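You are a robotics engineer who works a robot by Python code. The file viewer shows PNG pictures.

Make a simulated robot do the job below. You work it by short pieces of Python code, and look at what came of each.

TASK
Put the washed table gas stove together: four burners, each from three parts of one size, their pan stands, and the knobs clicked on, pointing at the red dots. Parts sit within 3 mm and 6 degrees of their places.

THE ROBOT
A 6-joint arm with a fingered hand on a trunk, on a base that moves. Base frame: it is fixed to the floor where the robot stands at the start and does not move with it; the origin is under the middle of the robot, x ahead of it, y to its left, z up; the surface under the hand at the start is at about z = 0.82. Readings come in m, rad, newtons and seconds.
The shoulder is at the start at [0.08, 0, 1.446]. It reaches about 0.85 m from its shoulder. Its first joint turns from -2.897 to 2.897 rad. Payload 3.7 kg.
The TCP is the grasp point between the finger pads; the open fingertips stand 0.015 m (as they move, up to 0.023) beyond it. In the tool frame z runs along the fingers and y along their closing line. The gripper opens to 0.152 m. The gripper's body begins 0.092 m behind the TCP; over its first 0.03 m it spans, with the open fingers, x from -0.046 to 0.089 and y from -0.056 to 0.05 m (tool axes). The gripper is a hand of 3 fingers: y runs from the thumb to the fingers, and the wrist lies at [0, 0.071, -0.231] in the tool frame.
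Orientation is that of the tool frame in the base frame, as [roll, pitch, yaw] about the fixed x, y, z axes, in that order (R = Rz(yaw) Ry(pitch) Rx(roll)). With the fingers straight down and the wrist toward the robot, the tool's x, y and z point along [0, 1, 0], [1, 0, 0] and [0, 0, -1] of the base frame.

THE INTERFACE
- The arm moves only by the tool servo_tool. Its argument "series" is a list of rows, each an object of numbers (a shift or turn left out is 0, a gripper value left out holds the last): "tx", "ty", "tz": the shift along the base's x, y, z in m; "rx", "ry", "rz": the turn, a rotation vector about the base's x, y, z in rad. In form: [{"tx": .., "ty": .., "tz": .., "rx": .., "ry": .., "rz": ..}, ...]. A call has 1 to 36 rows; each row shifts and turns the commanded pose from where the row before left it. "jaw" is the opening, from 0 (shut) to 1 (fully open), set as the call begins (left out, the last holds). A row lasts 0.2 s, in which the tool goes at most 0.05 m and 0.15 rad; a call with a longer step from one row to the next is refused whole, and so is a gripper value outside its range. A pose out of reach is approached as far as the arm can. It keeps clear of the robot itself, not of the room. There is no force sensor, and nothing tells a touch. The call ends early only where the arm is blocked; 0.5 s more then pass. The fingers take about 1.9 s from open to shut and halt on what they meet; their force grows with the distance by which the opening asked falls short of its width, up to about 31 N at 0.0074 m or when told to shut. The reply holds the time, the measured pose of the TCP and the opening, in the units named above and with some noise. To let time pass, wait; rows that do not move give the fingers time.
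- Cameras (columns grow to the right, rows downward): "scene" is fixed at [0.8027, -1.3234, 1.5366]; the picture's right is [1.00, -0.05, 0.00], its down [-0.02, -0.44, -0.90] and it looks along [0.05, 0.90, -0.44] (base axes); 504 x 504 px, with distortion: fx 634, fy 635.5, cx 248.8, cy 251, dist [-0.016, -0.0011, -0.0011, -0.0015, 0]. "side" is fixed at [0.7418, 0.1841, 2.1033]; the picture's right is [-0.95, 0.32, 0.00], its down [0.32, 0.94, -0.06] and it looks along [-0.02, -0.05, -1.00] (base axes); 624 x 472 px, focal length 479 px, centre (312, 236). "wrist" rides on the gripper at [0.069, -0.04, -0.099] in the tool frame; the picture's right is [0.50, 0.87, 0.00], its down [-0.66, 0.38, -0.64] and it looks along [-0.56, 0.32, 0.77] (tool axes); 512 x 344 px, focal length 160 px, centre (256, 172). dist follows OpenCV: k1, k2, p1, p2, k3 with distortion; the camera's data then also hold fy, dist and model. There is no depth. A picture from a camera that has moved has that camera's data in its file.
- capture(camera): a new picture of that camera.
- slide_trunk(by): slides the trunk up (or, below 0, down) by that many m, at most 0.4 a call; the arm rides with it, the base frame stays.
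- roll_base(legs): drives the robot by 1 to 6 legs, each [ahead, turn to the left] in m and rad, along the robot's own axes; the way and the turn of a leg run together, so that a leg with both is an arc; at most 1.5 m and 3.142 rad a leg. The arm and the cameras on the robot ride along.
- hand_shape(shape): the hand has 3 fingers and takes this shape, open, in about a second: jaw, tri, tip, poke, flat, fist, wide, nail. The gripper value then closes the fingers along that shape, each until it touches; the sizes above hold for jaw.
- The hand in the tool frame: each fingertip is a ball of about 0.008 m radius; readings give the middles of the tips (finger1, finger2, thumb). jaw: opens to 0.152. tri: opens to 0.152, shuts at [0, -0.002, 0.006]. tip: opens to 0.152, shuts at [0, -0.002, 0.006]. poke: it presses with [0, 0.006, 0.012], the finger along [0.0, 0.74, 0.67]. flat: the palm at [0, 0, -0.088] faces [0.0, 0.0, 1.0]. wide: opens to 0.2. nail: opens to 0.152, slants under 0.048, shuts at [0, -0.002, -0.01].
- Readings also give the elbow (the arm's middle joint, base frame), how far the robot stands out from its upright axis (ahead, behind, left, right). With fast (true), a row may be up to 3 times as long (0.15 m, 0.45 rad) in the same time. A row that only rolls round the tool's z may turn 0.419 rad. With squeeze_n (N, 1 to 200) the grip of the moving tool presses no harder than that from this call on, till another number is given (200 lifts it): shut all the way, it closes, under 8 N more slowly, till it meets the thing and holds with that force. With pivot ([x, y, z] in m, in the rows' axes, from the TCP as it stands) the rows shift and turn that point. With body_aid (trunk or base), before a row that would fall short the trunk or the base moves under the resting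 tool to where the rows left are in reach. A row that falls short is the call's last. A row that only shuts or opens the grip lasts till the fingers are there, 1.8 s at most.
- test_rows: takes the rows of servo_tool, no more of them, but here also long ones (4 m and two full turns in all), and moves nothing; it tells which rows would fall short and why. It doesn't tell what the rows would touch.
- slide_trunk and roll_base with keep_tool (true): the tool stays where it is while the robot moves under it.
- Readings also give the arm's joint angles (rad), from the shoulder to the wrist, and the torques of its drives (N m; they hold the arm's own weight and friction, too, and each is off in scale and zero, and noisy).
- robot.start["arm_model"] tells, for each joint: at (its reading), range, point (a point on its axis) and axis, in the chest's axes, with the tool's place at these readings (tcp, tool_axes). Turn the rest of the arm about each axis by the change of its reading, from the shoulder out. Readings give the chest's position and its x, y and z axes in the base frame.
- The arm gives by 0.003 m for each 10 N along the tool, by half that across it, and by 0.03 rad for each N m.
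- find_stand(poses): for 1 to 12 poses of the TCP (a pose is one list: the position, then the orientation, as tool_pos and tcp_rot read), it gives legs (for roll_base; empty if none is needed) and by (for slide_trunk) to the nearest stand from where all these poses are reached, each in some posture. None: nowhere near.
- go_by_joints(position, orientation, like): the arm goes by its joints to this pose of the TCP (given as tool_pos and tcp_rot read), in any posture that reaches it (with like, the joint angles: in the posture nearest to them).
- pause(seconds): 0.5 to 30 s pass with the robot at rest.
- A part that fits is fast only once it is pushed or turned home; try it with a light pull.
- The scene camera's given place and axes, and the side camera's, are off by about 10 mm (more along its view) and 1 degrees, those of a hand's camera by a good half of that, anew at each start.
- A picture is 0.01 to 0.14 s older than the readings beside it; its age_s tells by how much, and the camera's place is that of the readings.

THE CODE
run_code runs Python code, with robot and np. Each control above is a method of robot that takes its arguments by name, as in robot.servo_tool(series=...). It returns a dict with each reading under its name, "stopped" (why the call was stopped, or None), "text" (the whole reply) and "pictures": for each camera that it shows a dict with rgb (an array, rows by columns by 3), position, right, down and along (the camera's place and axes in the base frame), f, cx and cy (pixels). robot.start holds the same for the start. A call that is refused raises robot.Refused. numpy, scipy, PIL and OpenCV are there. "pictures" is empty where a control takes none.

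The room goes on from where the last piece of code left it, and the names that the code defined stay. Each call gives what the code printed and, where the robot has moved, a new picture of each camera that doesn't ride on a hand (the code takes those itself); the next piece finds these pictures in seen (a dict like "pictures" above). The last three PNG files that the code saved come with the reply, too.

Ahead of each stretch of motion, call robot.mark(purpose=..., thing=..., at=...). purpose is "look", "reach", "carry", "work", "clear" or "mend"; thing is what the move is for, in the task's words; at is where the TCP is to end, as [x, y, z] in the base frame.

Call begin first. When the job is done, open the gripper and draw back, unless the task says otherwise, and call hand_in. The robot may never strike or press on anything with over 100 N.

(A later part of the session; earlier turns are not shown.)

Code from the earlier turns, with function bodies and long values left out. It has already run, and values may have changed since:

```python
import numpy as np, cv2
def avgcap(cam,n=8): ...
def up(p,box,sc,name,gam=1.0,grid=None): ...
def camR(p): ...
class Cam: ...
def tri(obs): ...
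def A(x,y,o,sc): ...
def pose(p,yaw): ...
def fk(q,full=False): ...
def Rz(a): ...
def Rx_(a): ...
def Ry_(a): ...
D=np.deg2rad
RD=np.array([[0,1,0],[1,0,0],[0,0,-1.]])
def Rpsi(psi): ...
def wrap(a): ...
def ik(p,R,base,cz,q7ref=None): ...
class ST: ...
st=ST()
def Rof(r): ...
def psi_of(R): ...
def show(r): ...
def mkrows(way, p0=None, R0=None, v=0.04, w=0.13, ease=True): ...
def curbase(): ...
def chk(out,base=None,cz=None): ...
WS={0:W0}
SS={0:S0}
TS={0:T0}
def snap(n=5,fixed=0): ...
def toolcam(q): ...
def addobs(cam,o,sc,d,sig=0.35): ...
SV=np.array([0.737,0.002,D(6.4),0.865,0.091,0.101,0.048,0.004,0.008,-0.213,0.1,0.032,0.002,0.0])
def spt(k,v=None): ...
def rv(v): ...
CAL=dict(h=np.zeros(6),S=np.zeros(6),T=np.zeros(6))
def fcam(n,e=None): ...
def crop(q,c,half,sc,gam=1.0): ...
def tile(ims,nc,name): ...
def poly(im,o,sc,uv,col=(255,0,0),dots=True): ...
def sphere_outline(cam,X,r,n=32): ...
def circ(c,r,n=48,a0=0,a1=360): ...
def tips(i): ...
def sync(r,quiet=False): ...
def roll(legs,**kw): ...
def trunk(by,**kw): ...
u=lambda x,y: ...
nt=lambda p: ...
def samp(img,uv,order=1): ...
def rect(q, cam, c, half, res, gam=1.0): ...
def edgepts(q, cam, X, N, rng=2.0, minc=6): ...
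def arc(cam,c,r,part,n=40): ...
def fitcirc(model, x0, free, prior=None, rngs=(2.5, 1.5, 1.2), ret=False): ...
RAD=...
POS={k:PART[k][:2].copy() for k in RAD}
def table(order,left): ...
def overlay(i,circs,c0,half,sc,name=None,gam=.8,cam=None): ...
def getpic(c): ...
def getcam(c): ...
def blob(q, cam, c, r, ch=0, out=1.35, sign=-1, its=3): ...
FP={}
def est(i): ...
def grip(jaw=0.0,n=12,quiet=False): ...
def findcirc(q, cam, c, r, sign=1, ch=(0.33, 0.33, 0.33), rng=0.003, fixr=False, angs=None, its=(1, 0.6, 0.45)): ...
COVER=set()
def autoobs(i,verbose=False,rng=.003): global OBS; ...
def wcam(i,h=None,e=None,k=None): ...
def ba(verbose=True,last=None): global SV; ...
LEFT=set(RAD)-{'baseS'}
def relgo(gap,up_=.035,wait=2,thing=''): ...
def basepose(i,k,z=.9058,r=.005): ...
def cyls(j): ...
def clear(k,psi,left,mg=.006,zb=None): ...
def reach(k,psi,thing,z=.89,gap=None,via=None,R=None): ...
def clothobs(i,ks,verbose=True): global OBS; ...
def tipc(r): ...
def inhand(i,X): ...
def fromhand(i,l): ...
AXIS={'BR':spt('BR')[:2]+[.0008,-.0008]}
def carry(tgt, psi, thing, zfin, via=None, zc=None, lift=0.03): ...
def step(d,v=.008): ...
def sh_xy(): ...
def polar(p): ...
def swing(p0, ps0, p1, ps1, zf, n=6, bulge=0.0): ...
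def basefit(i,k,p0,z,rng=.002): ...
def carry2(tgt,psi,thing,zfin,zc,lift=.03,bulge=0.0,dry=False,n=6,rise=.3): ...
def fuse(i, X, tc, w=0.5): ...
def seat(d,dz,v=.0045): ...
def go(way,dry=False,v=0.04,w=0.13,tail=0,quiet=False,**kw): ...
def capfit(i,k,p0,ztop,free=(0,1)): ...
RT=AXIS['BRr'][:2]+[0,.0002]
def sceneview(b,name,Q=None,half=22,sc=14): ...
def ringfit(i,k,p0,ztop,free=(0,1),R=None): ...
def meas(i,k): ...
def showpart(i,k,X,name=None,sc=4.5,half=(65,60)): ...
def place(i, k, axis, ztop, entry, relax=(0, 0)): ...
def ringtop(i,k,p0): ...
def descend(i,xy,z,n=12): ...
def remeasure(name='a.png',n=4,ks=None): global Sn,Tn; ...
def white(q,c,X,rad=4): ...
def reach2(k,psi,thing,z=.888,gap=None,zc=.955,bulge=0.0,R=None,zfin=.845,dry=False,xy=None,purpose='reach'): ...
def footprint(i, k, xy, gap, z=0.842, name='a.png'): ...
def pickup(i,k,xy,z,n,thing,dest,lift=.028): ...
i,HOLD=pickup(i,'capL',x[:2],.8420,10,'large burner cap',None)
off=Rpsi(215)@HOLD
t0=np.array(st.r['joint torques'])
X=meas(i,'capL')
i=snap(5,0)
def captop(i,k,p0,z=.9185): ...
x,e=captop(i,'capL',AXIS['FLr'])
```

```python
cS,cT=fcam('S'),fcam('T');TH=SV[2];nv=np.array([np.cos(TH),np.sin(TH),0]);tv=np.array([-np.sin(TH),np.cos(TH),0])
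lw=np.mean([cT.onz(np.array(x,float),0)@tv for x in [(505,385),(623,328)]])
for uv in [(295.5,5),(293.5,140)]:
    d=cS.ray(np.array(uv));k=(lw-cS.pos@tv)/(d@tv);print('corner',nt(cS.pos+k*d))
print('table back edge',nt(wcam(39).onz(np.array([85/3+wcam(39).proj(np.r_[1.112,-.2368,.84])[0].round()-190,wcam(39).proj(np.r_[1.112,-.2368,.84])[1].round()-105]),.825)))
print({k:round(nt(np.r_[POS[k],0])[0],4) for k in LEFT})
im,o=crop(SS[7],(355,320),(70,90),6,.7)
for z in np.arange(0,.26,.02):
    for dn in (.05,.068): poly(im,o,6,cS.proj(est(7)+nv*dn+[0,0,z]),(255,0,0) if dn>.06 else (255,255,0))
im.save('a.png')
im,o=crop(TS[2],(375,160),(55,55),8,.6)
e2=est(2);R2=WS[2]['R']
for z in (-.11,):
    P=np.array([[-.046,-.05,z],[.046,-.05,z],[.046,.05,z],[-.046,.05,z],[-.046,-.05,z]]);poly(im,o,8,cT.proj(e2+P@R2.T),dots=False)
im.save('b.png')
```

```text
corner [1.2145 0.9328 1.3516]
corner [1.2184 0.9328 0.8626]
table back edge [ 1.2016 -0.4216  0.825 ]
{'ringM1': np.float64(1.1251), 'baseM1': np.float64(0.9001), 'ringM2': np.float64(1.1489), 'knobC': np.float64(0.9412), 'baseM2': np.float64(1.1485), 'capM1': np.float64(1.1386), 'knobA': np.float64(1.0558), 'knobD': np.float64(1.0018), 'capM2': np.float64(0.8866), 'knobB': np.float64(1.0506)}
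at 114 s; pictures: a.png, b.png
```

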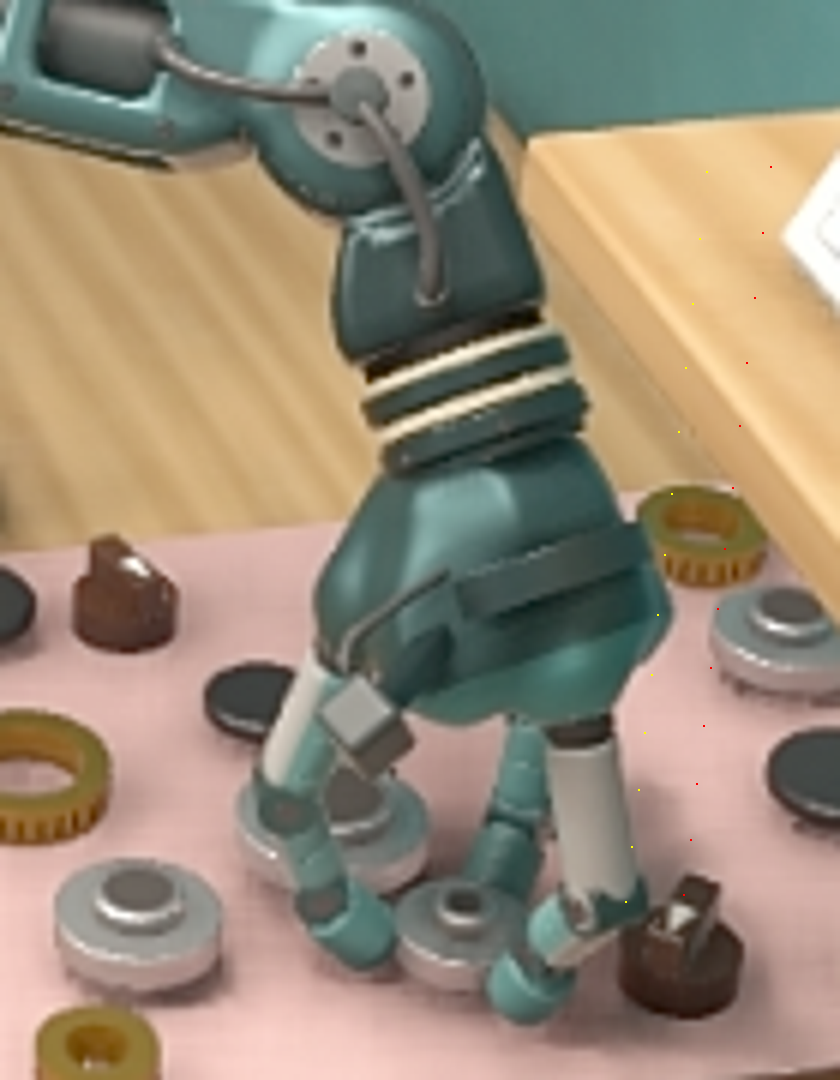

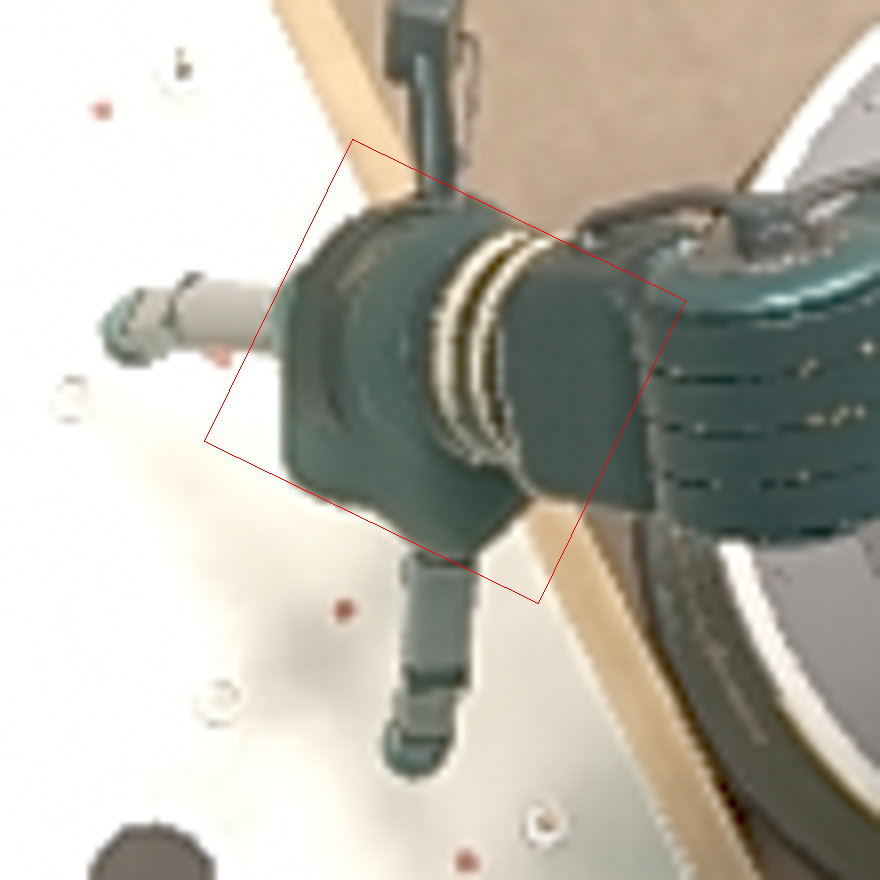

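```python
B,cz=curbase()
for b in ('FR','BL'):
  for cz in ((1.385,1.42,1.45,1.47) if b=='FR' else (1.30,1.33,1.36,1.385)):
    print(b,cz,[(psi,round(min(ik([*spt(b)[:2],z],Rpsi(psi),B,cz)['mar'] for z in (.897,.96)),2)) for psi in range(140,215,10)],round(ik([*spt(b)[:2],.9],Rpsi(185),B,cz)['el'][2],3))
o=ik([*spt('FR')[:2],.93],Rpsi(160),B,1.45);print(o,nt(o['el']))
print(st.r['trunk travel left (down, up)'])
```

```text
FR 1.385 [(140, np.float64(-0.26)), (150, np.float64(-0.16)), (160, np.float64(-0.11)), (170, np.float64(-0.13)), (180, np.float64(-0.15)), (190, np.float64(-0.17)), (200, np.float64(-0.18)), (210, np.float64(-0.18))] 1.097
FR 1.42 [(140, np.float64(-0.15)), (150, np.float64(-0.04)), (160, np.float64(0.01)), (170, np.float64(-0.01)), (180, np.float64(-0.03)), (190, np.float64(-0.04)), (200, np.float64(-0.05)), (210, np.float64(-0.05))] 1.134
FR 1.45 [(140, np.float64(-0.05)), (150, np.float64(0.06)), (160, np.float64(0.11)), (170, np.float64(0.1)), (180, np.float64(0.08)), (190, np.float64(0.07)), (200, np.float64(0.06)), (210, np.float64(0.06))] 1.162
FR 1.47 [(140, np.float64(0.01)), (150, np.float64(0.12)), (160, np.float64(0.19)), (170, np.float64(0.17)), (180, np.float64(0.16)), (190, np.float64(0.15)), (200, np.float64(0.14)), (210, np.float64(0.13))] 1.18
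BL 1.3 [(140, np.float64(-0.26)), (150, np.float64(-0.19)), (160, np.float64(-0.12)), (170, np.float64(-0.05)), (180, np.float64(0.0)), (190, np.float64(0.05)), (200, np.float64(0.09)), (210, np.float64(0.09))] 0.981
BL 1.33 [(140, np.float64(-0.21)), (150, np.float64(-0.12)), (160, np.float64(-0.05)), (170, np.float64(0.02)), (180, np.float64(0.09)), (190, np.float64(0.15)), (200, np.float64(0.19)), (210, np.float64(0.12))] 1.005
BL 1.36 [(140, np.float64(-0.14)), (150, np.float64(-0.06)), (160, np.float64(0.03)), (170, np.float64(0.1)), (180, np.float64(0.18)), (190, np.float64(0.24)), (200, np.float64(0.29)), (210, np.float64(0.15))] 1.031
BL 1.385 [(140, np.float64(-0.09)), (150, np.float64(0.0)), (160, np.float64(0.09)), (170, np.float64(0.17)), (180, np.float64(0.25)), (190, np.float64(0.32)), (200, np.float64(0.33)), (210, np.float64(0.17))] 1.054
{'q': array([-1.1505, -0.5826,  0.    ,  2.3425, -0.7092, -1.7356, -1.6692]), 'el': array([ 0.5078, -0.3316,  1.1458]), 'mar': np.float64(0.22311698627108711), 'd': np.float64(0.30806876860415167), 'r': np.float64(0.10506286779485084)} [ 0.467  -0.3869  1.1458]
[-0.746, 0.094]
at 114 s; pictures: none, as the robot has not moved
```

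```python
TILT=np.eye(3)
def R0psi(psi): return Rz(D(psi))@RD
def Rpsi(psi): return R0psi(psi)@TILT
def settilt(psi,deg,az):
    global TILT
    R=rv(np.array([-np.sin(D(az)),np.cos(D(az)),0])*-D(deg))@R0psi(psi);TILT=R0psi(psi).T@R
def farreach(k,psi,czt,thing,tilt=2,az=6.5,gap=None,dry=False,z=.888,xy=None):
    gap=2*RAD[k]+.012 if gap is None else gap;B,cz=curbase();dz=cz-czt;ps0=psi_of(st.R)%360
    settilt(psi,tilt,az);p0=st.p;p1=np.r_[POS[k] if xy is None else xy,z+dz]
    way=swing(p0,ps0,p1,psi,lambda f:p0[2]+(p1[2]-p0[2])*f**1.5,6)
    s_=chk(mkrows(way,v=.048,w=.145)[1]);print(s_,'| low:',chk(mkrows([(np.r_[p1[:2],.842],None)],np.r_[p1[:2],z],Rpsi(psi))[1],cz=czt))
    if dry: return
    assert 'UNREACH' not in s_ and float(s_.split()[2])>0.02 and float(s_.split()[4])>1.0
    robot.mark(purpose='reach',thing=thing,at=[float(p1[0]),float(p1[1]),.845])
    go(way,v=.048,w=.145,jaw=(gap+.001)/.152);trunk(float(-dz))
    return snap(5,0)
farreach('baseM2',125,1.19,'',dry=True)
for cz in (1.345,1.385):
    dz=cz-1.19;p0=np.r_[POS['baseM2'],.847+dz]
    w=swing(p0,125,spt('BL'),195,lambda f:.93+(p0[2]-.93)*(1-f)**1.5)+[(np.r_[spt('BL')[:2],.897],None)]
    print(cz,chk(mkrows(w,p0,Rpsi(125))[1],cz=cz))
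```

```text
n=18 minmargin 0.25 elbowz 1.042 maxdq 0.17 dmax 0.588 | low: n=2 minmargin 0.59 elbowz 1.066 maxdq 0.07 dmax 0.596
1.345 n=17 minmargin 0.35 elbowz 1.013 maxdq 0.16 dmax 0.595
1.385 n=17 minmargin 0.47 elbowz 1.050 maxdq 0.15 dmax 0.595
at 114 s; pictures: none, as the robot has not moved
```

```python
i=farreach('baseM2',125,1.19,'medium burner base',gap=.060)
f=basefit(i,'baseM2',POS['baseM2'],FP['baseL'][2]-.0005,.003);print(f[0],f[1:3],f[0][:2]-POS['baseM2'],est(i)-st.p)
footprint(i,'baseM2',f[0][:2],.060,.847)
```

```text
n=18 minmargin 0.25 elbowz 1.042 maxdq 0.17 dmax 0.588 | low: n=2 minmargin 0.59 elbowz 1.066 maxdq 0.07 dmax 0.596
t 118.4 stop None pos [ 1.1905 -0.2815  1.0836] psi 125.1 zax [ 0.0352  0.0021 -0.9994] gap 0.0591 base [0.4778, -0.1892, 0.103] cz 1.3844
   q [0.175, 1.134, 0.0, 0.717, -0.529, -1.361, -2.267] tau [0.42, 17.39, -0.22, 4.66, -0.81, 0.4, 0.0]
t 121.5 stop None pos [ 1.1903 -0.2837  0.8895] psi 125.2 zax [ 0.0374  0.0024 -0.9993] gap 0.0591 base [0.4778, -0.1891, 0.103] cz 1.1917
   q [0.175, 1.134, 0.0, 0.717, -0.529, -1.36, -2.267] tau [0.29, 17.17, -0.5, 4.42, -0.79, 0.53, 0.08]
cmd est [ 1.188  -0.2821  0.888 ]
snap 47
[ 1.1892 -0.2834  0.8543] (np.float64(0.009977354744172481), np.float64(1.0)) [ 0.0012 -0.0013] [ 0.0023 -0.0016  0.0015]
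at 122 s; pictures: scene, side, a.png
```

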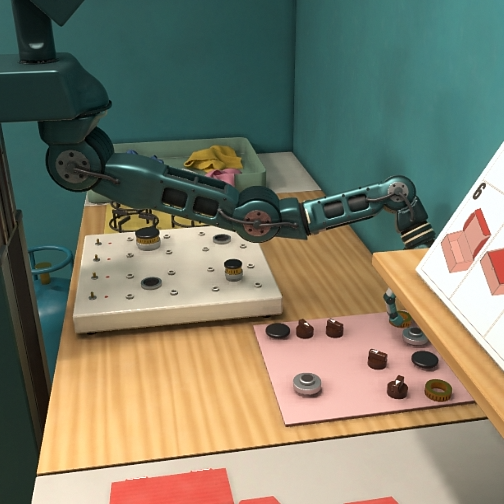

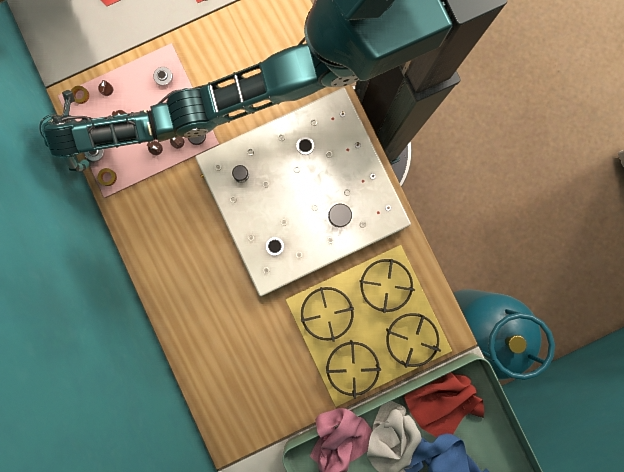

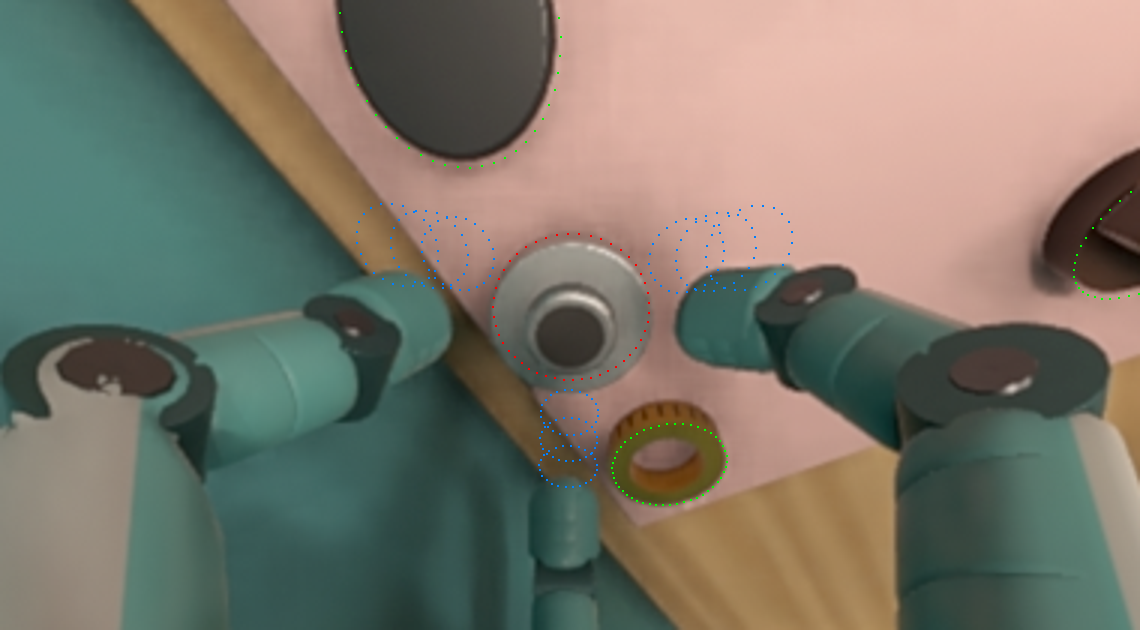

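```python
def fuse(i,X,tc,w=.5):
    l=inhand(i,X);cp=inhand(i,wcam(i).pos);d=(l-cp)/(l[2]-cp[2]);h=d[:2]
    a=Rpsi(0).T@np.array([0,0,1.]);t=tc[:2]+a[:2]*(l[2]-.006)/a[2]
    return l+d*w*((t-l[:2])@h)/(h@h)
def farcarry(k,axis,zh,psi,czt,thing,zfin,pre=None):
    B,cz=curbase();robot.mark(purpose='carry',thing=thing,at=[float(axis[0]),float(axis[1]),float(zfin)])
    if pre: go(pre,v=.025)
    trunk(float(czt-cz))
    assert abs(tipc(st.r)[2]-(RAD[k]+.006))<.002
    tgt=np.r_[axis-(Rpsi(psi)@HOLD)[:2],zh];p0=st.p;ps0=psi_of(st.R)%360;zc=zh+.016
    w=swing(p0,ps0,tgt,psi,lambda f:zc+(p0[2]-zc)*(1-f)**1.2);way=w+[(tgt,Rpsi(psi))];v=[.048]*len(w)+[.014]
    s_=chk(mkrows(way,v=v,w=.145)[1]);print(s_)
    assert 'UNREACH' not in s_ and float(s_.split()[2])>0.02 and float(s_.split()[4])>1.0
    go(way,v=v,w=.145);i=snap(6,0);print(autoobs(i));ba(False);print('pose corr',CAL.get(i,np.zeros(6))*1000,'est-cmd',est(i)-st.p);return i
i,HOLD=pickup(i,'baseM2',f[0][:2],.8472,12,'',None);LEFT.discard('baseM2')
i=farcarry('baseM2',spt('BL')[:2],.917,195,1.355,'medium burner base',.898)
X=meas(i,'baseM2');print(inhand(i,X),tipc(st.r));overlay(i,[(X,.0101),(X-[0,0,.007],.0247),(spt('BL'),.0168)],X,(200,110),3,'a.png');
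```

```text
t 122.8 stop None pos [ 1.1884 -0.2826  0.8482] psi 125.1 zax [ 0.0352  0.0021 -0.9994] gap 0.0591 base [0.4778, -0.1891, 0.103] cz 1.1917
   q [0.175, 1.1, 0.0, 0.632, -0.545, -1.258, -2.204] tau [0.42, 17.29, 0.04, 5.09, -0.7, 0.32, -0.09]
tips [[0.0259, 0.0153, 0.0058], [-0.0268, 0.0149, 0.0062], [-0.0005, -0.0308, 0.0053]] gap 0.0451
snap 48
seen [-0.0003  0.0004 -0.008 ] tips [-0.0003 -0.0003  0.0305] hold [-0.0003  0.0004 -0.0081] est-cmd [ 0.0009  0.0002 -0.0009]
t 126.4 stop None pos [ 1.1883 -0.2839  1.0093] psi 125.1 zax [ 0.0352  0.0021 -0.9994] gap 0.045 base [0.4778, -0.1891, 0.103] cz 1.3546
   q [0.175, 1.1, 0.0, 0.63, -0.545, -1.257, -2.203] tau [0.52, 18.99, -0.87, 4.91, -0.76, 0.35, -0.03]
cmd est [ 1.1881 -0.2826  1.0105]
n=15 minmargin 0.37 elbowz 1.024 maxdq 0.18 dmax 0.595
t 129.9 stop None pos [0.8136 0.1141 0.9156] psi -164.9 zax [ 0.0102  0.0297 -0.9995] gap 0.0448 base [0.4778, -0.1891, 0.103] cz 1.3546
   q [-0.867, 0.173, 0.0, 2.004, -0.422, -1.58, -2.562] tau [0.26, 8.16, -0.5, 4.73, -0.56, 0.67, 0.08]
snap 49
['BL_br']
pose corr [ 0.1393  0.3371  0.0278  0.0138 -0.0088  0.0342] est-cmd [ 0.0006  0.0006 -0.0014]
[-0.0003  0.0005 -0.0081] [-0.0003  0.0011  0.0299]
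at 130 s; pictures: scene, side, b.png, a.png
```

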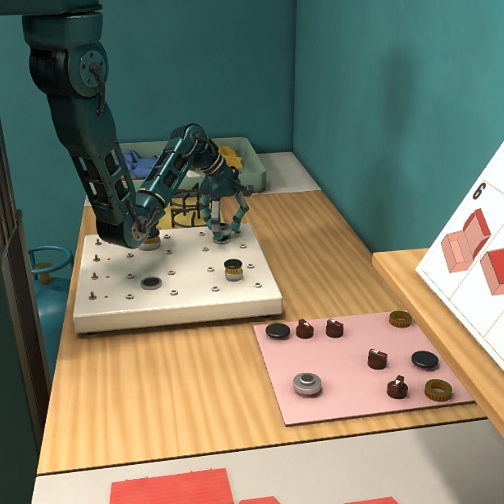

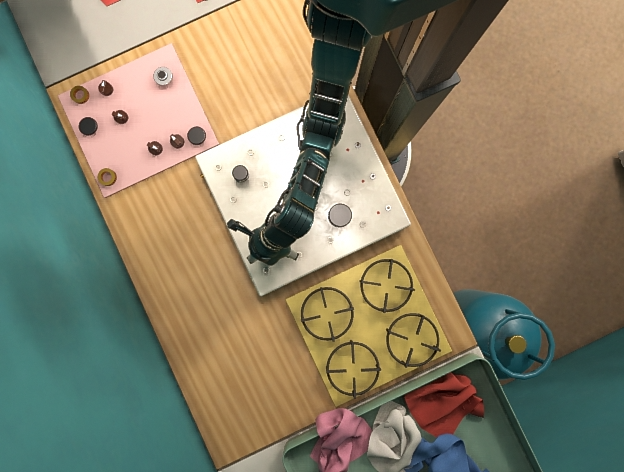

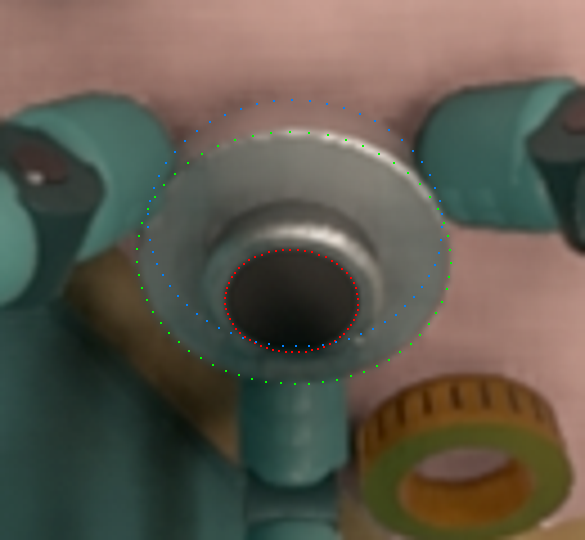

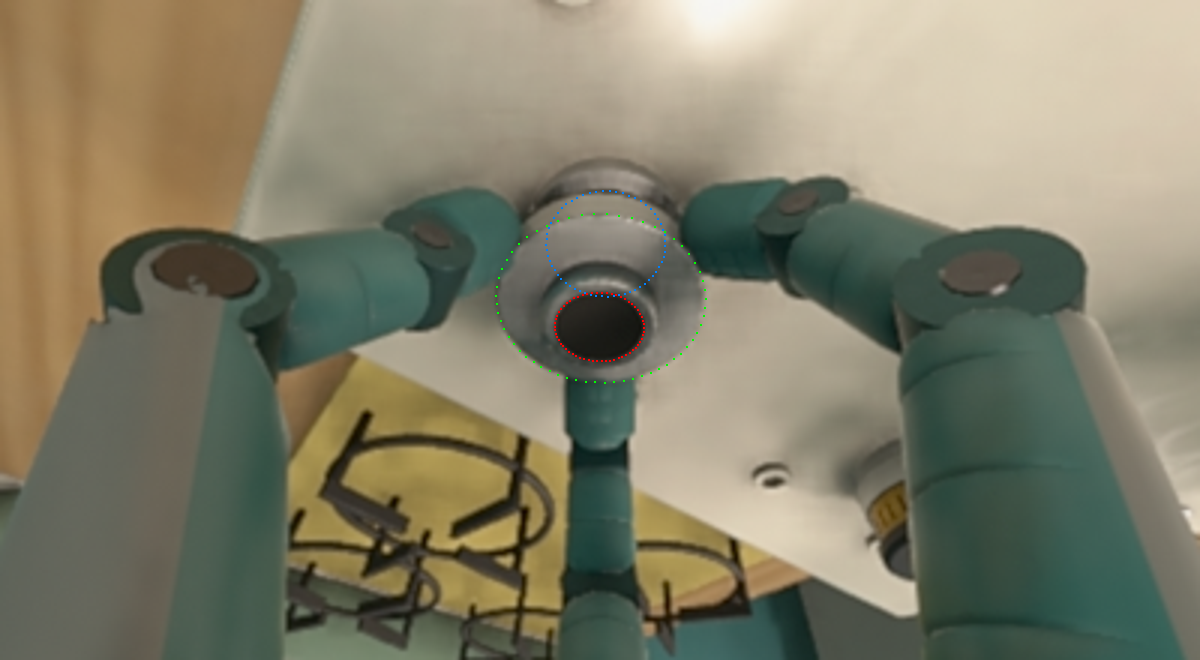

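```python
i,ok=place(i,'baseM2',spt('BL')[:2],.9055,.008)
```

```text
hover corr [-0.0005 -0.0007] err [0.0006 0.0006] above entry 0.01020064068146543
t 130.6 stop None pos [0.8124 0.1137 0.9085] psi -164.9 zax [ 0.0102  0.0297 -0.9995] gap 0.0448 base [0.4778, -0.1891, 0.103] cz 1.3546
   q [-0.869, 0.162, 0.0, 1.99, -0.422, -1.557, -2.55] tau [-0.13, 8.25, -0.23, 4.99, -0.7, 0.47, 0.05]
snap 50
pose corr [ 0.5089  0.6766  0.0618  0.0179 -0.0222  0.0769] est [0.8129 0.1144 0.9086]
near corr [ 0.0003 -0.0006] above entry 0.0031346416154662896 err [-0.0001  0.0008 -0.0012]
t 131.9 stop None pos [0.8128 0.1146 0.8987] psi -164.9 zax [ 0.0109  0.0309 -0.9995] gap 0.0455 base [0.4778, -0.1891, 0.103] cz 1.3553
   q [-0.866, 0.15, 0.0, 1.958, -0.422, -1.517, -2.536] tau [0.35, 7.23, -0.52, 3.63, -0.52, 0.42, 0.06]
snap 51
est [0.8138 0.1139 0.8987] est-cmd [0.0005 0.0007 0.0005] tips [-0.0003  0.0004  0.0301]
seated [0.8132 0.1139 0.9067] corr [-0.0005 -0.0002] px [-0.1832  0.1239] dtau [ 0.48 -1.02 -0.29 -1.36  0.18 -0.05  0.01]
at 132 s; pictures: scene, side, a.png
```

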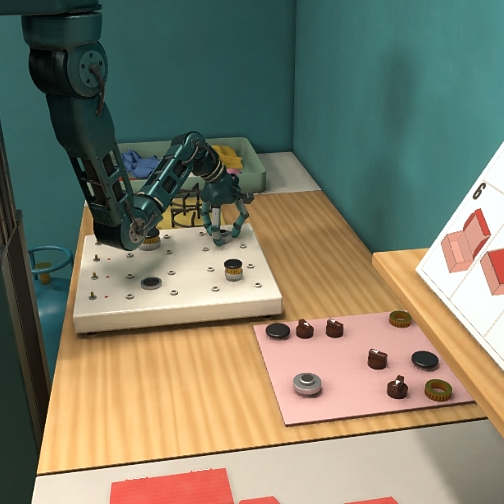

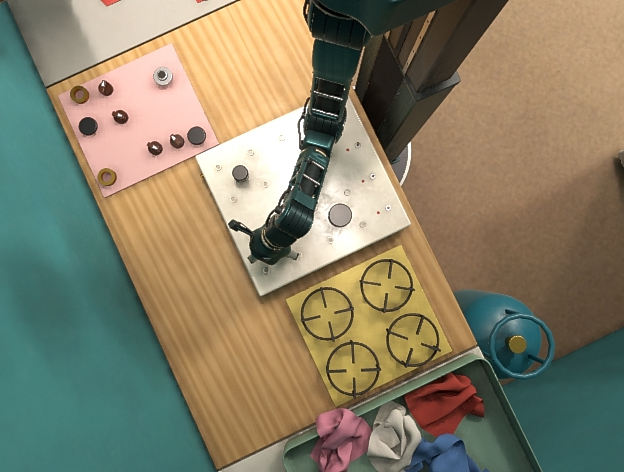

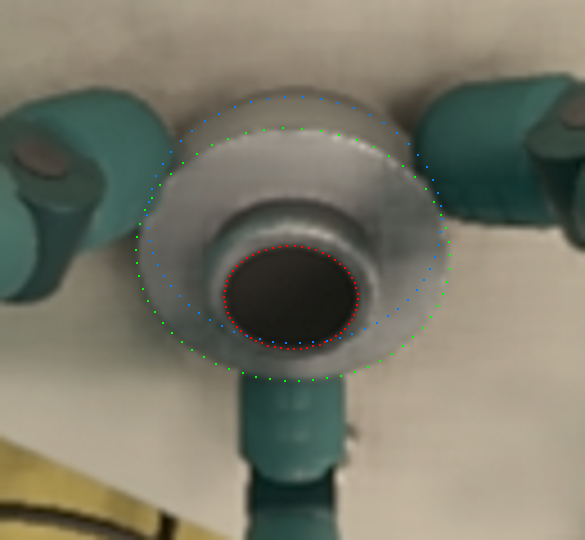

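```python
COVER.add('BL');relgo(.062,up_=.035,thing='medium burner base')
i=snap(5,0);print(autoobs(i));ba(False);f=basefit(i,'baseM2',spt('BL'),.9062);print('rel socket',f[0]-spt('BL'),f[1:3]);AXIS['BL']=f[0][:2].copy();showpart(i,'baseM2',f[0],'b.png',4,(45,45))
old=dict(POS);POS.update(remeasure(None,3));assert max(np.linalg.norm(POS[k]-old[k]) for k in LEFT)<.001
RAD['ringM1']=RAD['ringM2']=.0227
i=farreach('ringM2',127,1.21,'medium burner ring',gap=.057)
x,e=ringfit(i,'ringM2',POS['ringM2'],.8412);print(x,e,x[:2]-POS['ringM2'],est(i)-st.p)
footprint(i,'ringM2',x[:2],.057,.844)
```

```text
t 134.1 stop None pos [0.8138 0.112  0.9305] psi -164.9 zax [ 0.0078  0.0311 -0.9995] gap 0.0643 base [0.4778, -0.1891, 0.103] cz 1.3552
   q [-0.866, 0.192, 0.0, 2.044, -0.422, -1.632, -2.588] tau [0.38, 8.43, -0.57, 4.14, -0.54, 0.4, 0.01]
snap 52
['BL_br', 'BL_fl']
rel socket [0.001  0.0002 0.0184] (np.float64(0.00963115887734164), np.float64(1.0))
baseM1 [ 0.9534 -0.4182] moved mm [-0.1 -0. ] 0.0
capM1 [ 1.1861 -0.355 ] moved mm [-0.2 -0.1] 0.28
capM2 [ 0.9191 -0.237 ] moved mm [-0.1 -0. ] 0.17
knobA [ 1.112  -0.4364] moved mm [-0.2 -0.6] 0.38
knobB [ 1.0972 -0.3513] moved mm [-0.2 -0.2] 0.6
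knobC [ 0.9744 -0.2396] moved mm [-0.2 -0.1] 0.5
knobD [ 1.0354 -0.2406] moved mm [-0.2 -0.1] 0.5
ringM1 [ 1.1828 -0.4448] moved mm [-0.2 -0.1] 0.4
ringM2 [ 1.1799 -0.2083] moved mm [-0.2 -0.1] 0.29
n=12 minmargin 0.37 elbowz 1.027 maxdq 0.15 dmax 0.580 | low: n=2 minmargin 0.63 elbowz 1.061 maxdq 0.06 dmax 0.589
t 137.1 stop None pos [ 1.181  -0.2058  1.0358] psi 126.9 zax [ 0.0319  0.0058 -0.9995] gap 0.0576 base [0.4778, -0.1891, 0.103] cz 1.3552
   q [0.047, 1.068, 0.0, 0.806, -0.565, -1.433, -2.201] tau [0.2, 17.24, -0.46, 4.79, -0.89, 0.29, -0.03]
t 139.3 stop None pos [ 1.1817 -0.2078  0.8928] psi 127.0 zax [ 0.0331  0.0042 -0.9994] gap 0.0576 base [0.4778, -0.1891, 0.103] cz 1.207
   q [0.047, 1.07, 0.0, 0.812, -0.565, -1.438, -2.206] tau [-0.29, 16.86, -0.59, 4.1, -0.78, 0.47, 0.02]
cmd est [ 1.1799 -0.2083  0.888 ]
snap 53
[ 1.1801 -0.2095  0.8412  0.0227  0.013   0.0144] 0.28166196799686033 [ 0.0002 -0.0012] [0.0018 0.0005 0.0048]
at 139 s; pictures: scene, side, b.png, a.png
```

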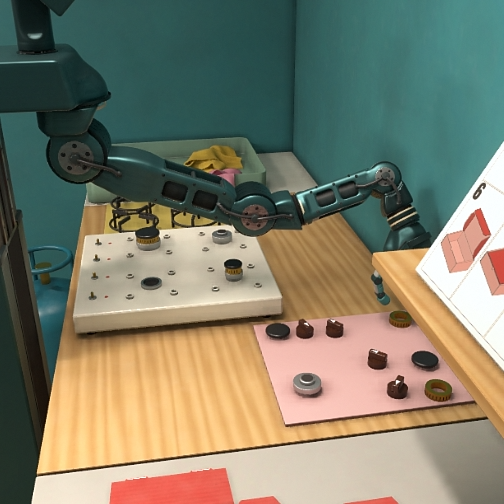

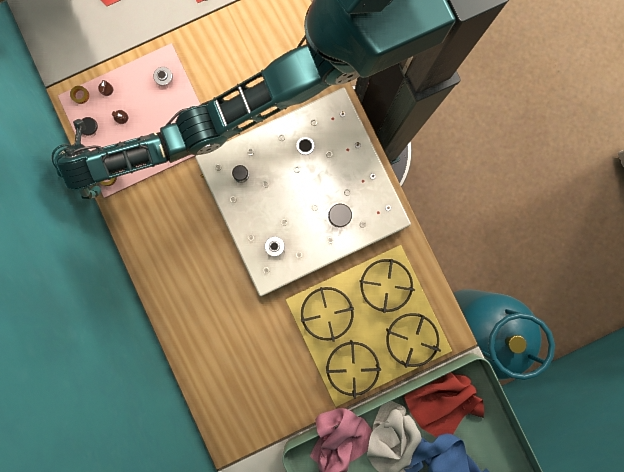

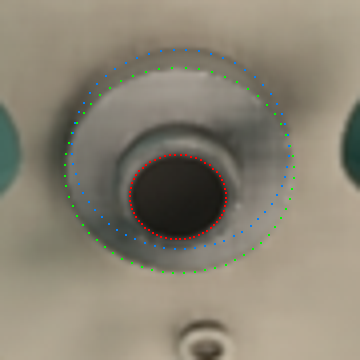

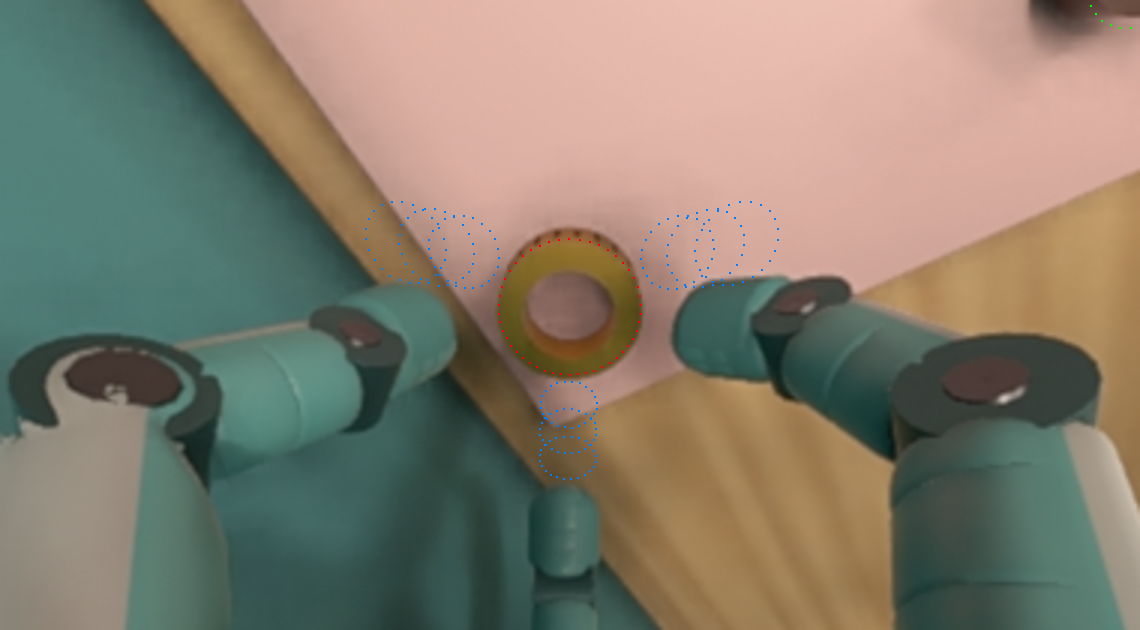

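```python
i,HOLD=pickup(i,'ringM2',x[:2],.8425,12,'',None);LEFT.discard('ringM2')
i=farcarry('ringM2',AXIS['BL'],.932,185,1.36,'medium burner ring',.914)
X=meas(i,'ringM2');print(inhand(i,X),tipc(st.r));B0=np.r_[AXIS['BL'],.9062]
overlay(i,[(X,.0227),(X-[0,0,.013],.0227),(B0,.0101),(B0-[0,0,.007],.0247)],X,(150,100),3.5,'a.png');
```

```text
t 140.3 stop None pos [ 1.1793 -0.2097  0.8448] psi 127.0 zax [ 0.0297  0.0054 -0.9995] gap 0.0576 base [0.4778, -0.1891, 0.103] cz 1.207
   q [0.051, 1.031, 0.0, 0.717, -0.578, -1.326, -2.135] tau [-0.39, 16.33, -0.29, 4.03, -0.54, 0.45, 0.15]
tips [[0.0247, 0.0151, 0.006], [-0.0246, 0.0142, 0.0063], [-0.0002, -0.0273, 0.0072]] gap 0.039
snap 54
seen [0.0009 0.0009 0.0029] tips [0.0003 0.0009 0.0282] hold [0.0007 0.0011 0.0033] est-cmd [0.001  0.001  0.0016]
t 144.4 stop None pos [ 1.18   -0.2078  0.9983] psi 127.0 zax [ 0.0317  0.0044 -0.9995] gap 0.0386 base [0.4778, -0.1891, 0.103] cz 1.3604
   q [0.051, 1.026, 0.0, 0.726, -0.578, -1.326, -2.136] tau [-0.48, 17.93, -0.21, 4.91, -0.9, 0.5, 0.03]
cmd est [ 1.1792 -0.2097  0.9955]
n=13 minmargin 0.28 elbowz 1.034 maxdq 0.17 dmax 0.588
t 147.5 stop None pos [0.8139 0.1164 0.9325] psi -175.1 zax [ 0.0132  0.0282 -0.9995] gap 0.0386 base [0.4778, -0.1891, 0.103] cz 1.3604
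   q [-0.899, 0.216, 0.0, 1.99, -0.534, -1.682, -2.424] tau [0.98, 9.51, -0.25, 4.97, -0.66, 0.41, -0.01]
snap 55
['BL_br', 'BL_fr', 'FL_fr', 'dot2']
pose corr [ 0.345  -0.2445 -0.5821  0.0992 -0.6076 -0.1513] est-cmd [-0.0004  0.0017 -0.0001]
[0.     0.0011 0.0033] [0.0002 0.0008 0.0281]
at 147 s; pictures: scene, side, b.png, a.png
```

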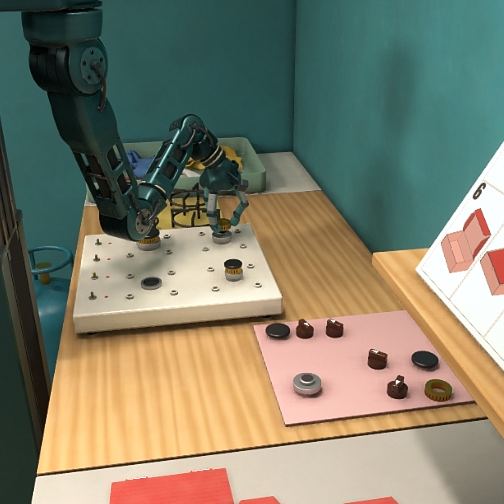

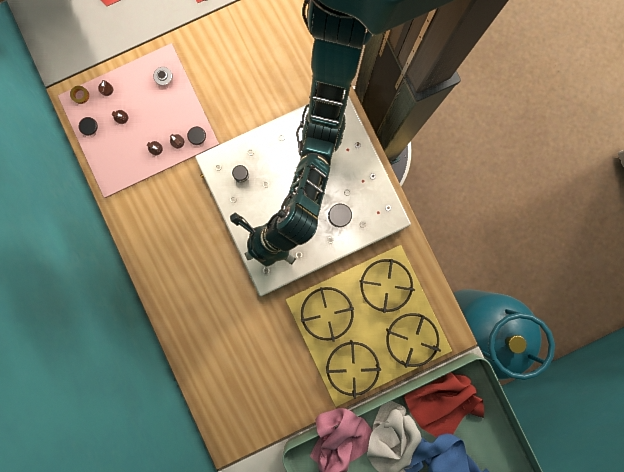

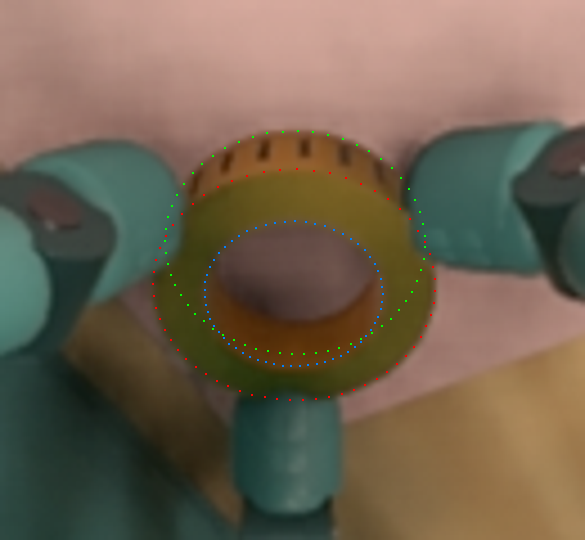

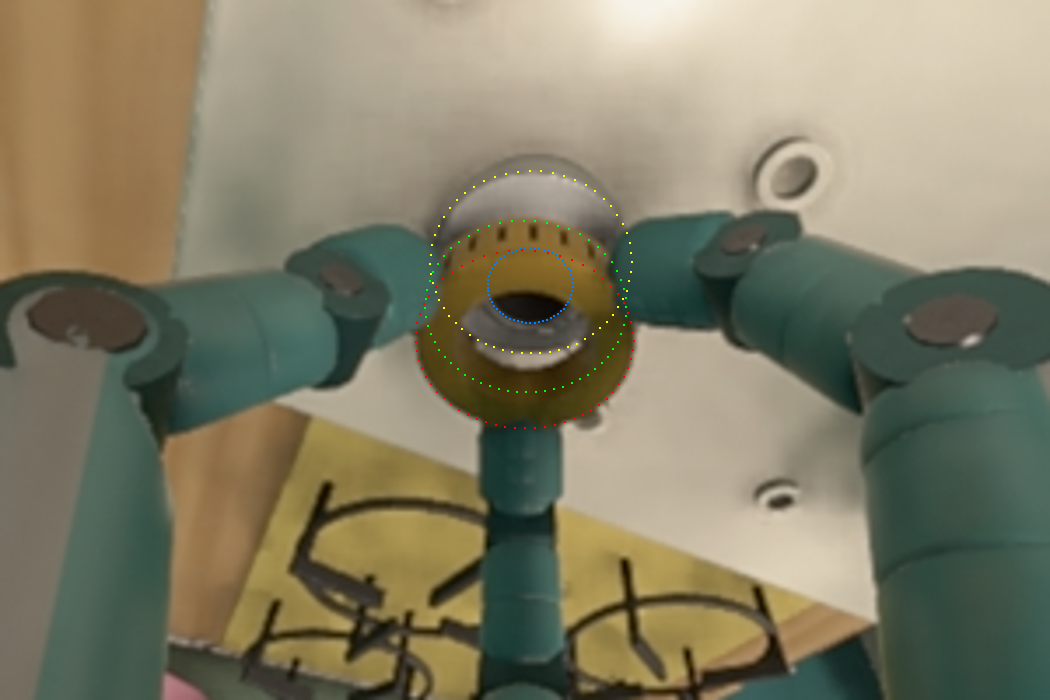

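```python
HOLD=fuse(i,X,tipc(st.r),.3)
i,ok=place(i,'ringM2',AXIS['BL'],.9118,.007,relax=(0,.0005))
```

```text
hover corr [ 0.0004 -0.0023] err [-0.0004  0.0012] above entry 0.00989534417702121
t 148.2 stop None pos [0.8148 0.1132 0.925 ] psi -175.1 zax [ 0.0132  0.0282 -0.9995] gap 0.0386 base [0.4778, -0.1891, 0.103] cz 1.3604
   q [-0.892, 0.204, 0.0, 1.981, -0.529, -1.662, -2.417] tau [0.07, 8.88, -0.43, 4.39, -0.81, 0.55, -0.04]
snap 56
pose corr [-0.0111  0.4949  0.5293  0.0558  0.0417 -0.582 ] est [0.8148 0.1137 0.9255]
near corr [-0.0001  0.0002] above entry 0.0035074364653510165 err [0.     0.0007 0.0004]
t 149.5 stop None pos [0.8164 0.1135 0.9161] psi -175.0 zax [ 0.0112  0.0281 -0.9995] gap 0.0386 base [0.4778, -0.1891, 0.103] cz 1.3604
   q [-0.888, 0.195, 0.0, 1.953, -0.525, -1.63, -2.402] tau [0.84, 8.68, -0.09, 4.83, -1.06, 0.95, 0.01]
snap 57
est [0.8159 0.1141 0.9159] est-cmd [0.0011 0.001  0.0018] tips [0.0002 0.0008 0.0281]
seated [0.8148 0.114  0.9127] corr [-0.0011 -0.0002] px [-0.0625  0.0357] dtau [ 0.77 -0.2   0.34  0.44 -0.25  0.4   0.05]
at 149 s; pictures: scene, side, a.png
```

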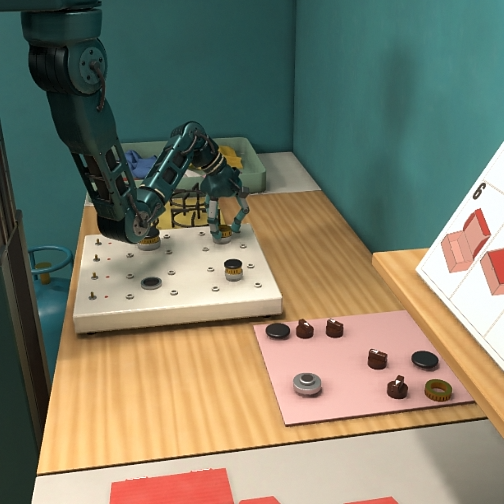

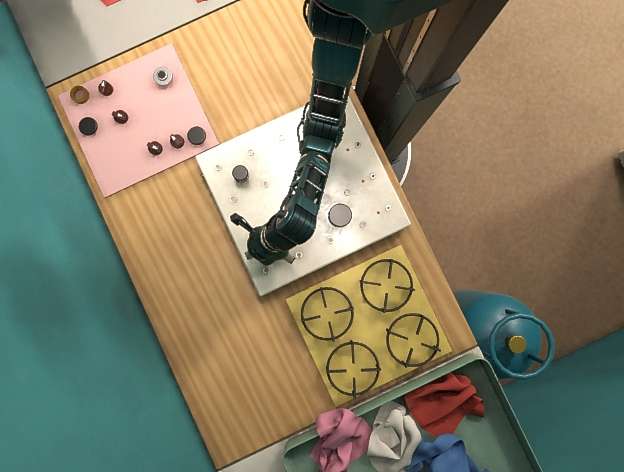

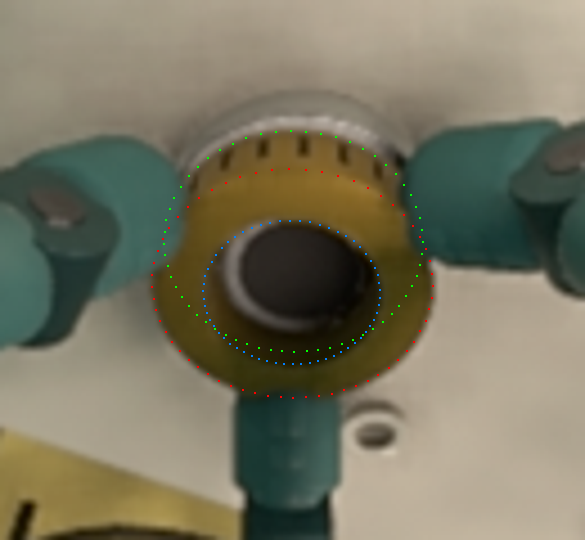

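```python
go([(st.p+[-.0013,-.0003,-.0005],None),(st.p+[-.0013,-.0003,-.0012],None)],v=.0015)
relgo(.058,up_=.035,thing='medium burner ring')
i=snap(5,0);print(autoobs(i));ba(False)
AXIS['BLr']=ringtop(i,'ringM2',AXIS['BL']);print('ring rel socket',AXIS['BLr']-spt('BL')[:2]);showpart(i,'ringM2',np.r_[AXIS['BLr'],.9118],'b.png',5,(45,45))
f=basefit(i,'baseM2',spt('BL'),.9062);print('base rel socket',f[0]-spt('BL'),f[1:3])
old=dict(POS);POS.update(remeasure(None,3));assert max(np.linalg.norm(POS[k]-old[k]) for k in LEFT)<.001
for psi in (140,145,150):
    print(psi,round(clear('capM1',psi,LEFT)*1000));farreach('capM1',psi,1.18,'',tilt=1,az=-10,dry=True)
```

```text
t 150.4 stop None pos [0.8148 0.1136 0.9145] psi -175.1 zax [ 0.0132  0.0282 -0.9995] gap 0.0386 base [0.4778, -0.1891, 0.103] cz 1.3604
   q [-0.89, 0.192, 0.0, 1.951, -0.527, -1.627, -2.396] tau [0.28, 8.13, 0.24, 4.67, -0.87, 0.68, 0.06]
t 152.8 stop None pos [0.8137 0.1139 0.9511] psi -175.1 zax [ 0.014   0.0303 -0.9994] gap 0.0591 base [0.4778, -0.1891, 0.103] cz 1.3604
   q [-0.895, 0.239, 0.0, 2.033, -0.538, -1.738, -2.459] tau [0.91, 9.25, -0.27, 3.66, -0.63, 0.42, -0.02]
snap 58
['BL_br', 'BL_fl', 'BL_fr', 'FL_bl', 'dot2']
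ring rel socket [0.0017 0.    ]
base rel socket [ 0.001  -0.0006  0.0185] (np.float64(0.0097190492120448), np.float64(0.9791666666666666))
baseM1 [ 0.9534 -0.4182] moved mm [-0.  0.] 0.0
capM1 [ 1.1861 -0.3551] moved mm [-0.1 -0. ] 0.26
capM2 [ 0.9191 -0.237 ] moved mm [-0. -0.] 0.18
knobA [ 1.112  -0.4367] moved mm [-0.1 -0.3] 0.38
knobB [ 1.0971 -0.3513] moved mm [-0.  -0.1] 0.59
knobC [ 0.9744 -0.2397] moved mm [-0. -0.] 0.5
knobD [ 1.0354 -0.2406] moved mm [ 0. -0.] 0.5
ringM1 [ 1.1827 -0.4448] moved mm [-0.1  0. ] 0.39
140 12
n=15 minmargin 0.29 elbowz 1.036 maxdq 0.15 dmax 0.588 | low: n=2 minmargin 0.36 elbowz 1.059 maxdq 0.07 dmax 0.595
145 16
n=15 minmargin 0.24 elbowz 1.036 maxdq 0.14 dmax 0.586 | low: n=2 minmargin 0.26 elbowz 1.053 maxdq 0.07 dmax 0.592
150 13
n=15 minmargin 0.15 elbowz 1.036 maxdq 0.14 dmax 0.584 | low: n=2 minmargin 0.16 elbowz 1.049 maxdq 0.07 dmax 0.590
at 153 s; pictures: scene, side, b.png
```

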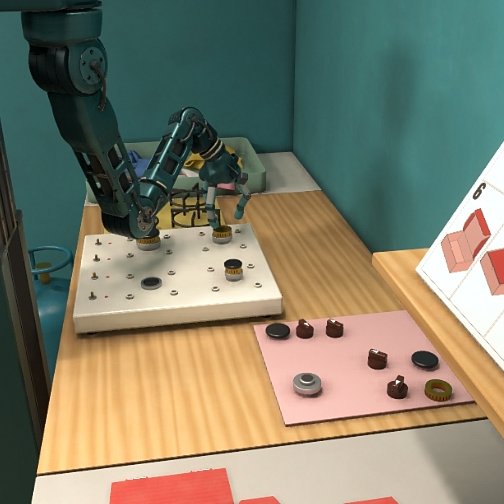

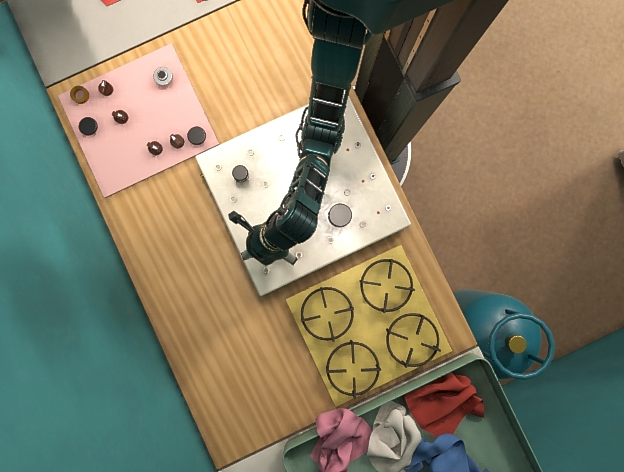

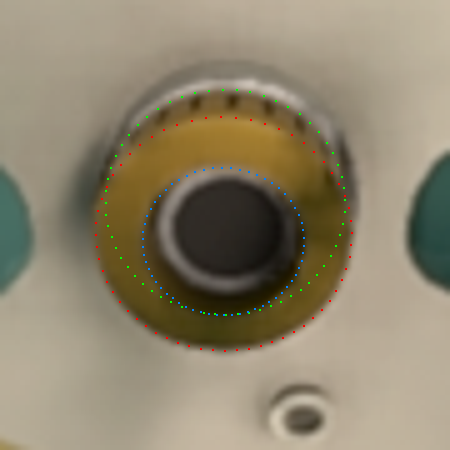

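```python
i=farreach('capM1',143,1.18,'medium burner cap',tilt=1,az=-5,gap=.060)
x,e=capfit(i,'capM1',POS['capM1'],.840);print(x,e,x[:2]-POS['capM1'],est(i)-st.p)
footprint(i,'capM1',x[:2],.060,.843)
```

```text
n=15 minmargin 0.28 elbowz 1.036 maxdq 0.15 dmax 0.587 | low: n=2 minmargin 0.30 elbowz 1.055 maxdq 0.07 dmax 0.593
t 156.3 stop None pos [ 1.189  -0.3539  1.0664] psi 143.1 zax [ 0.0129  0.0028 -0.9999] gap 0.0597 base [0.4778, -0.1891, 0.103] cz 1.3604
   q [0.325, 1.155, 0.0, 0.714, -0.278, -1.218, -2.709] tau [0.04, 17.15, -0.15, 4.9, -0.62, 0.45, -0.02]
t 158.9 stop None pos [ 1.189  -0.3544  0.8877] psi 143.1 zax [ 0.0137  0.0022 -0.9999] gap 0.0597 base [0.4778, -0.1891, 0.103] cz 1.1845
   q [0.325, 1.154, 0.0, 0.698, -0.281, -1.201, -2.704] tau [0.08, 17.72, -0.21, 5.15, -0.56, 0.68, 0.04]
cmd est [ 1.1861 -0.3551  0.888 ]
snap 59
[ 1.186  -0.3562  0.84    0.0246  0.006 ] 0.2506731038888497 [-0.0001 -0.0012] [ 0.0029  0.0007 -0.0003]
at 159 s; pictures: scene, side, a.png
```

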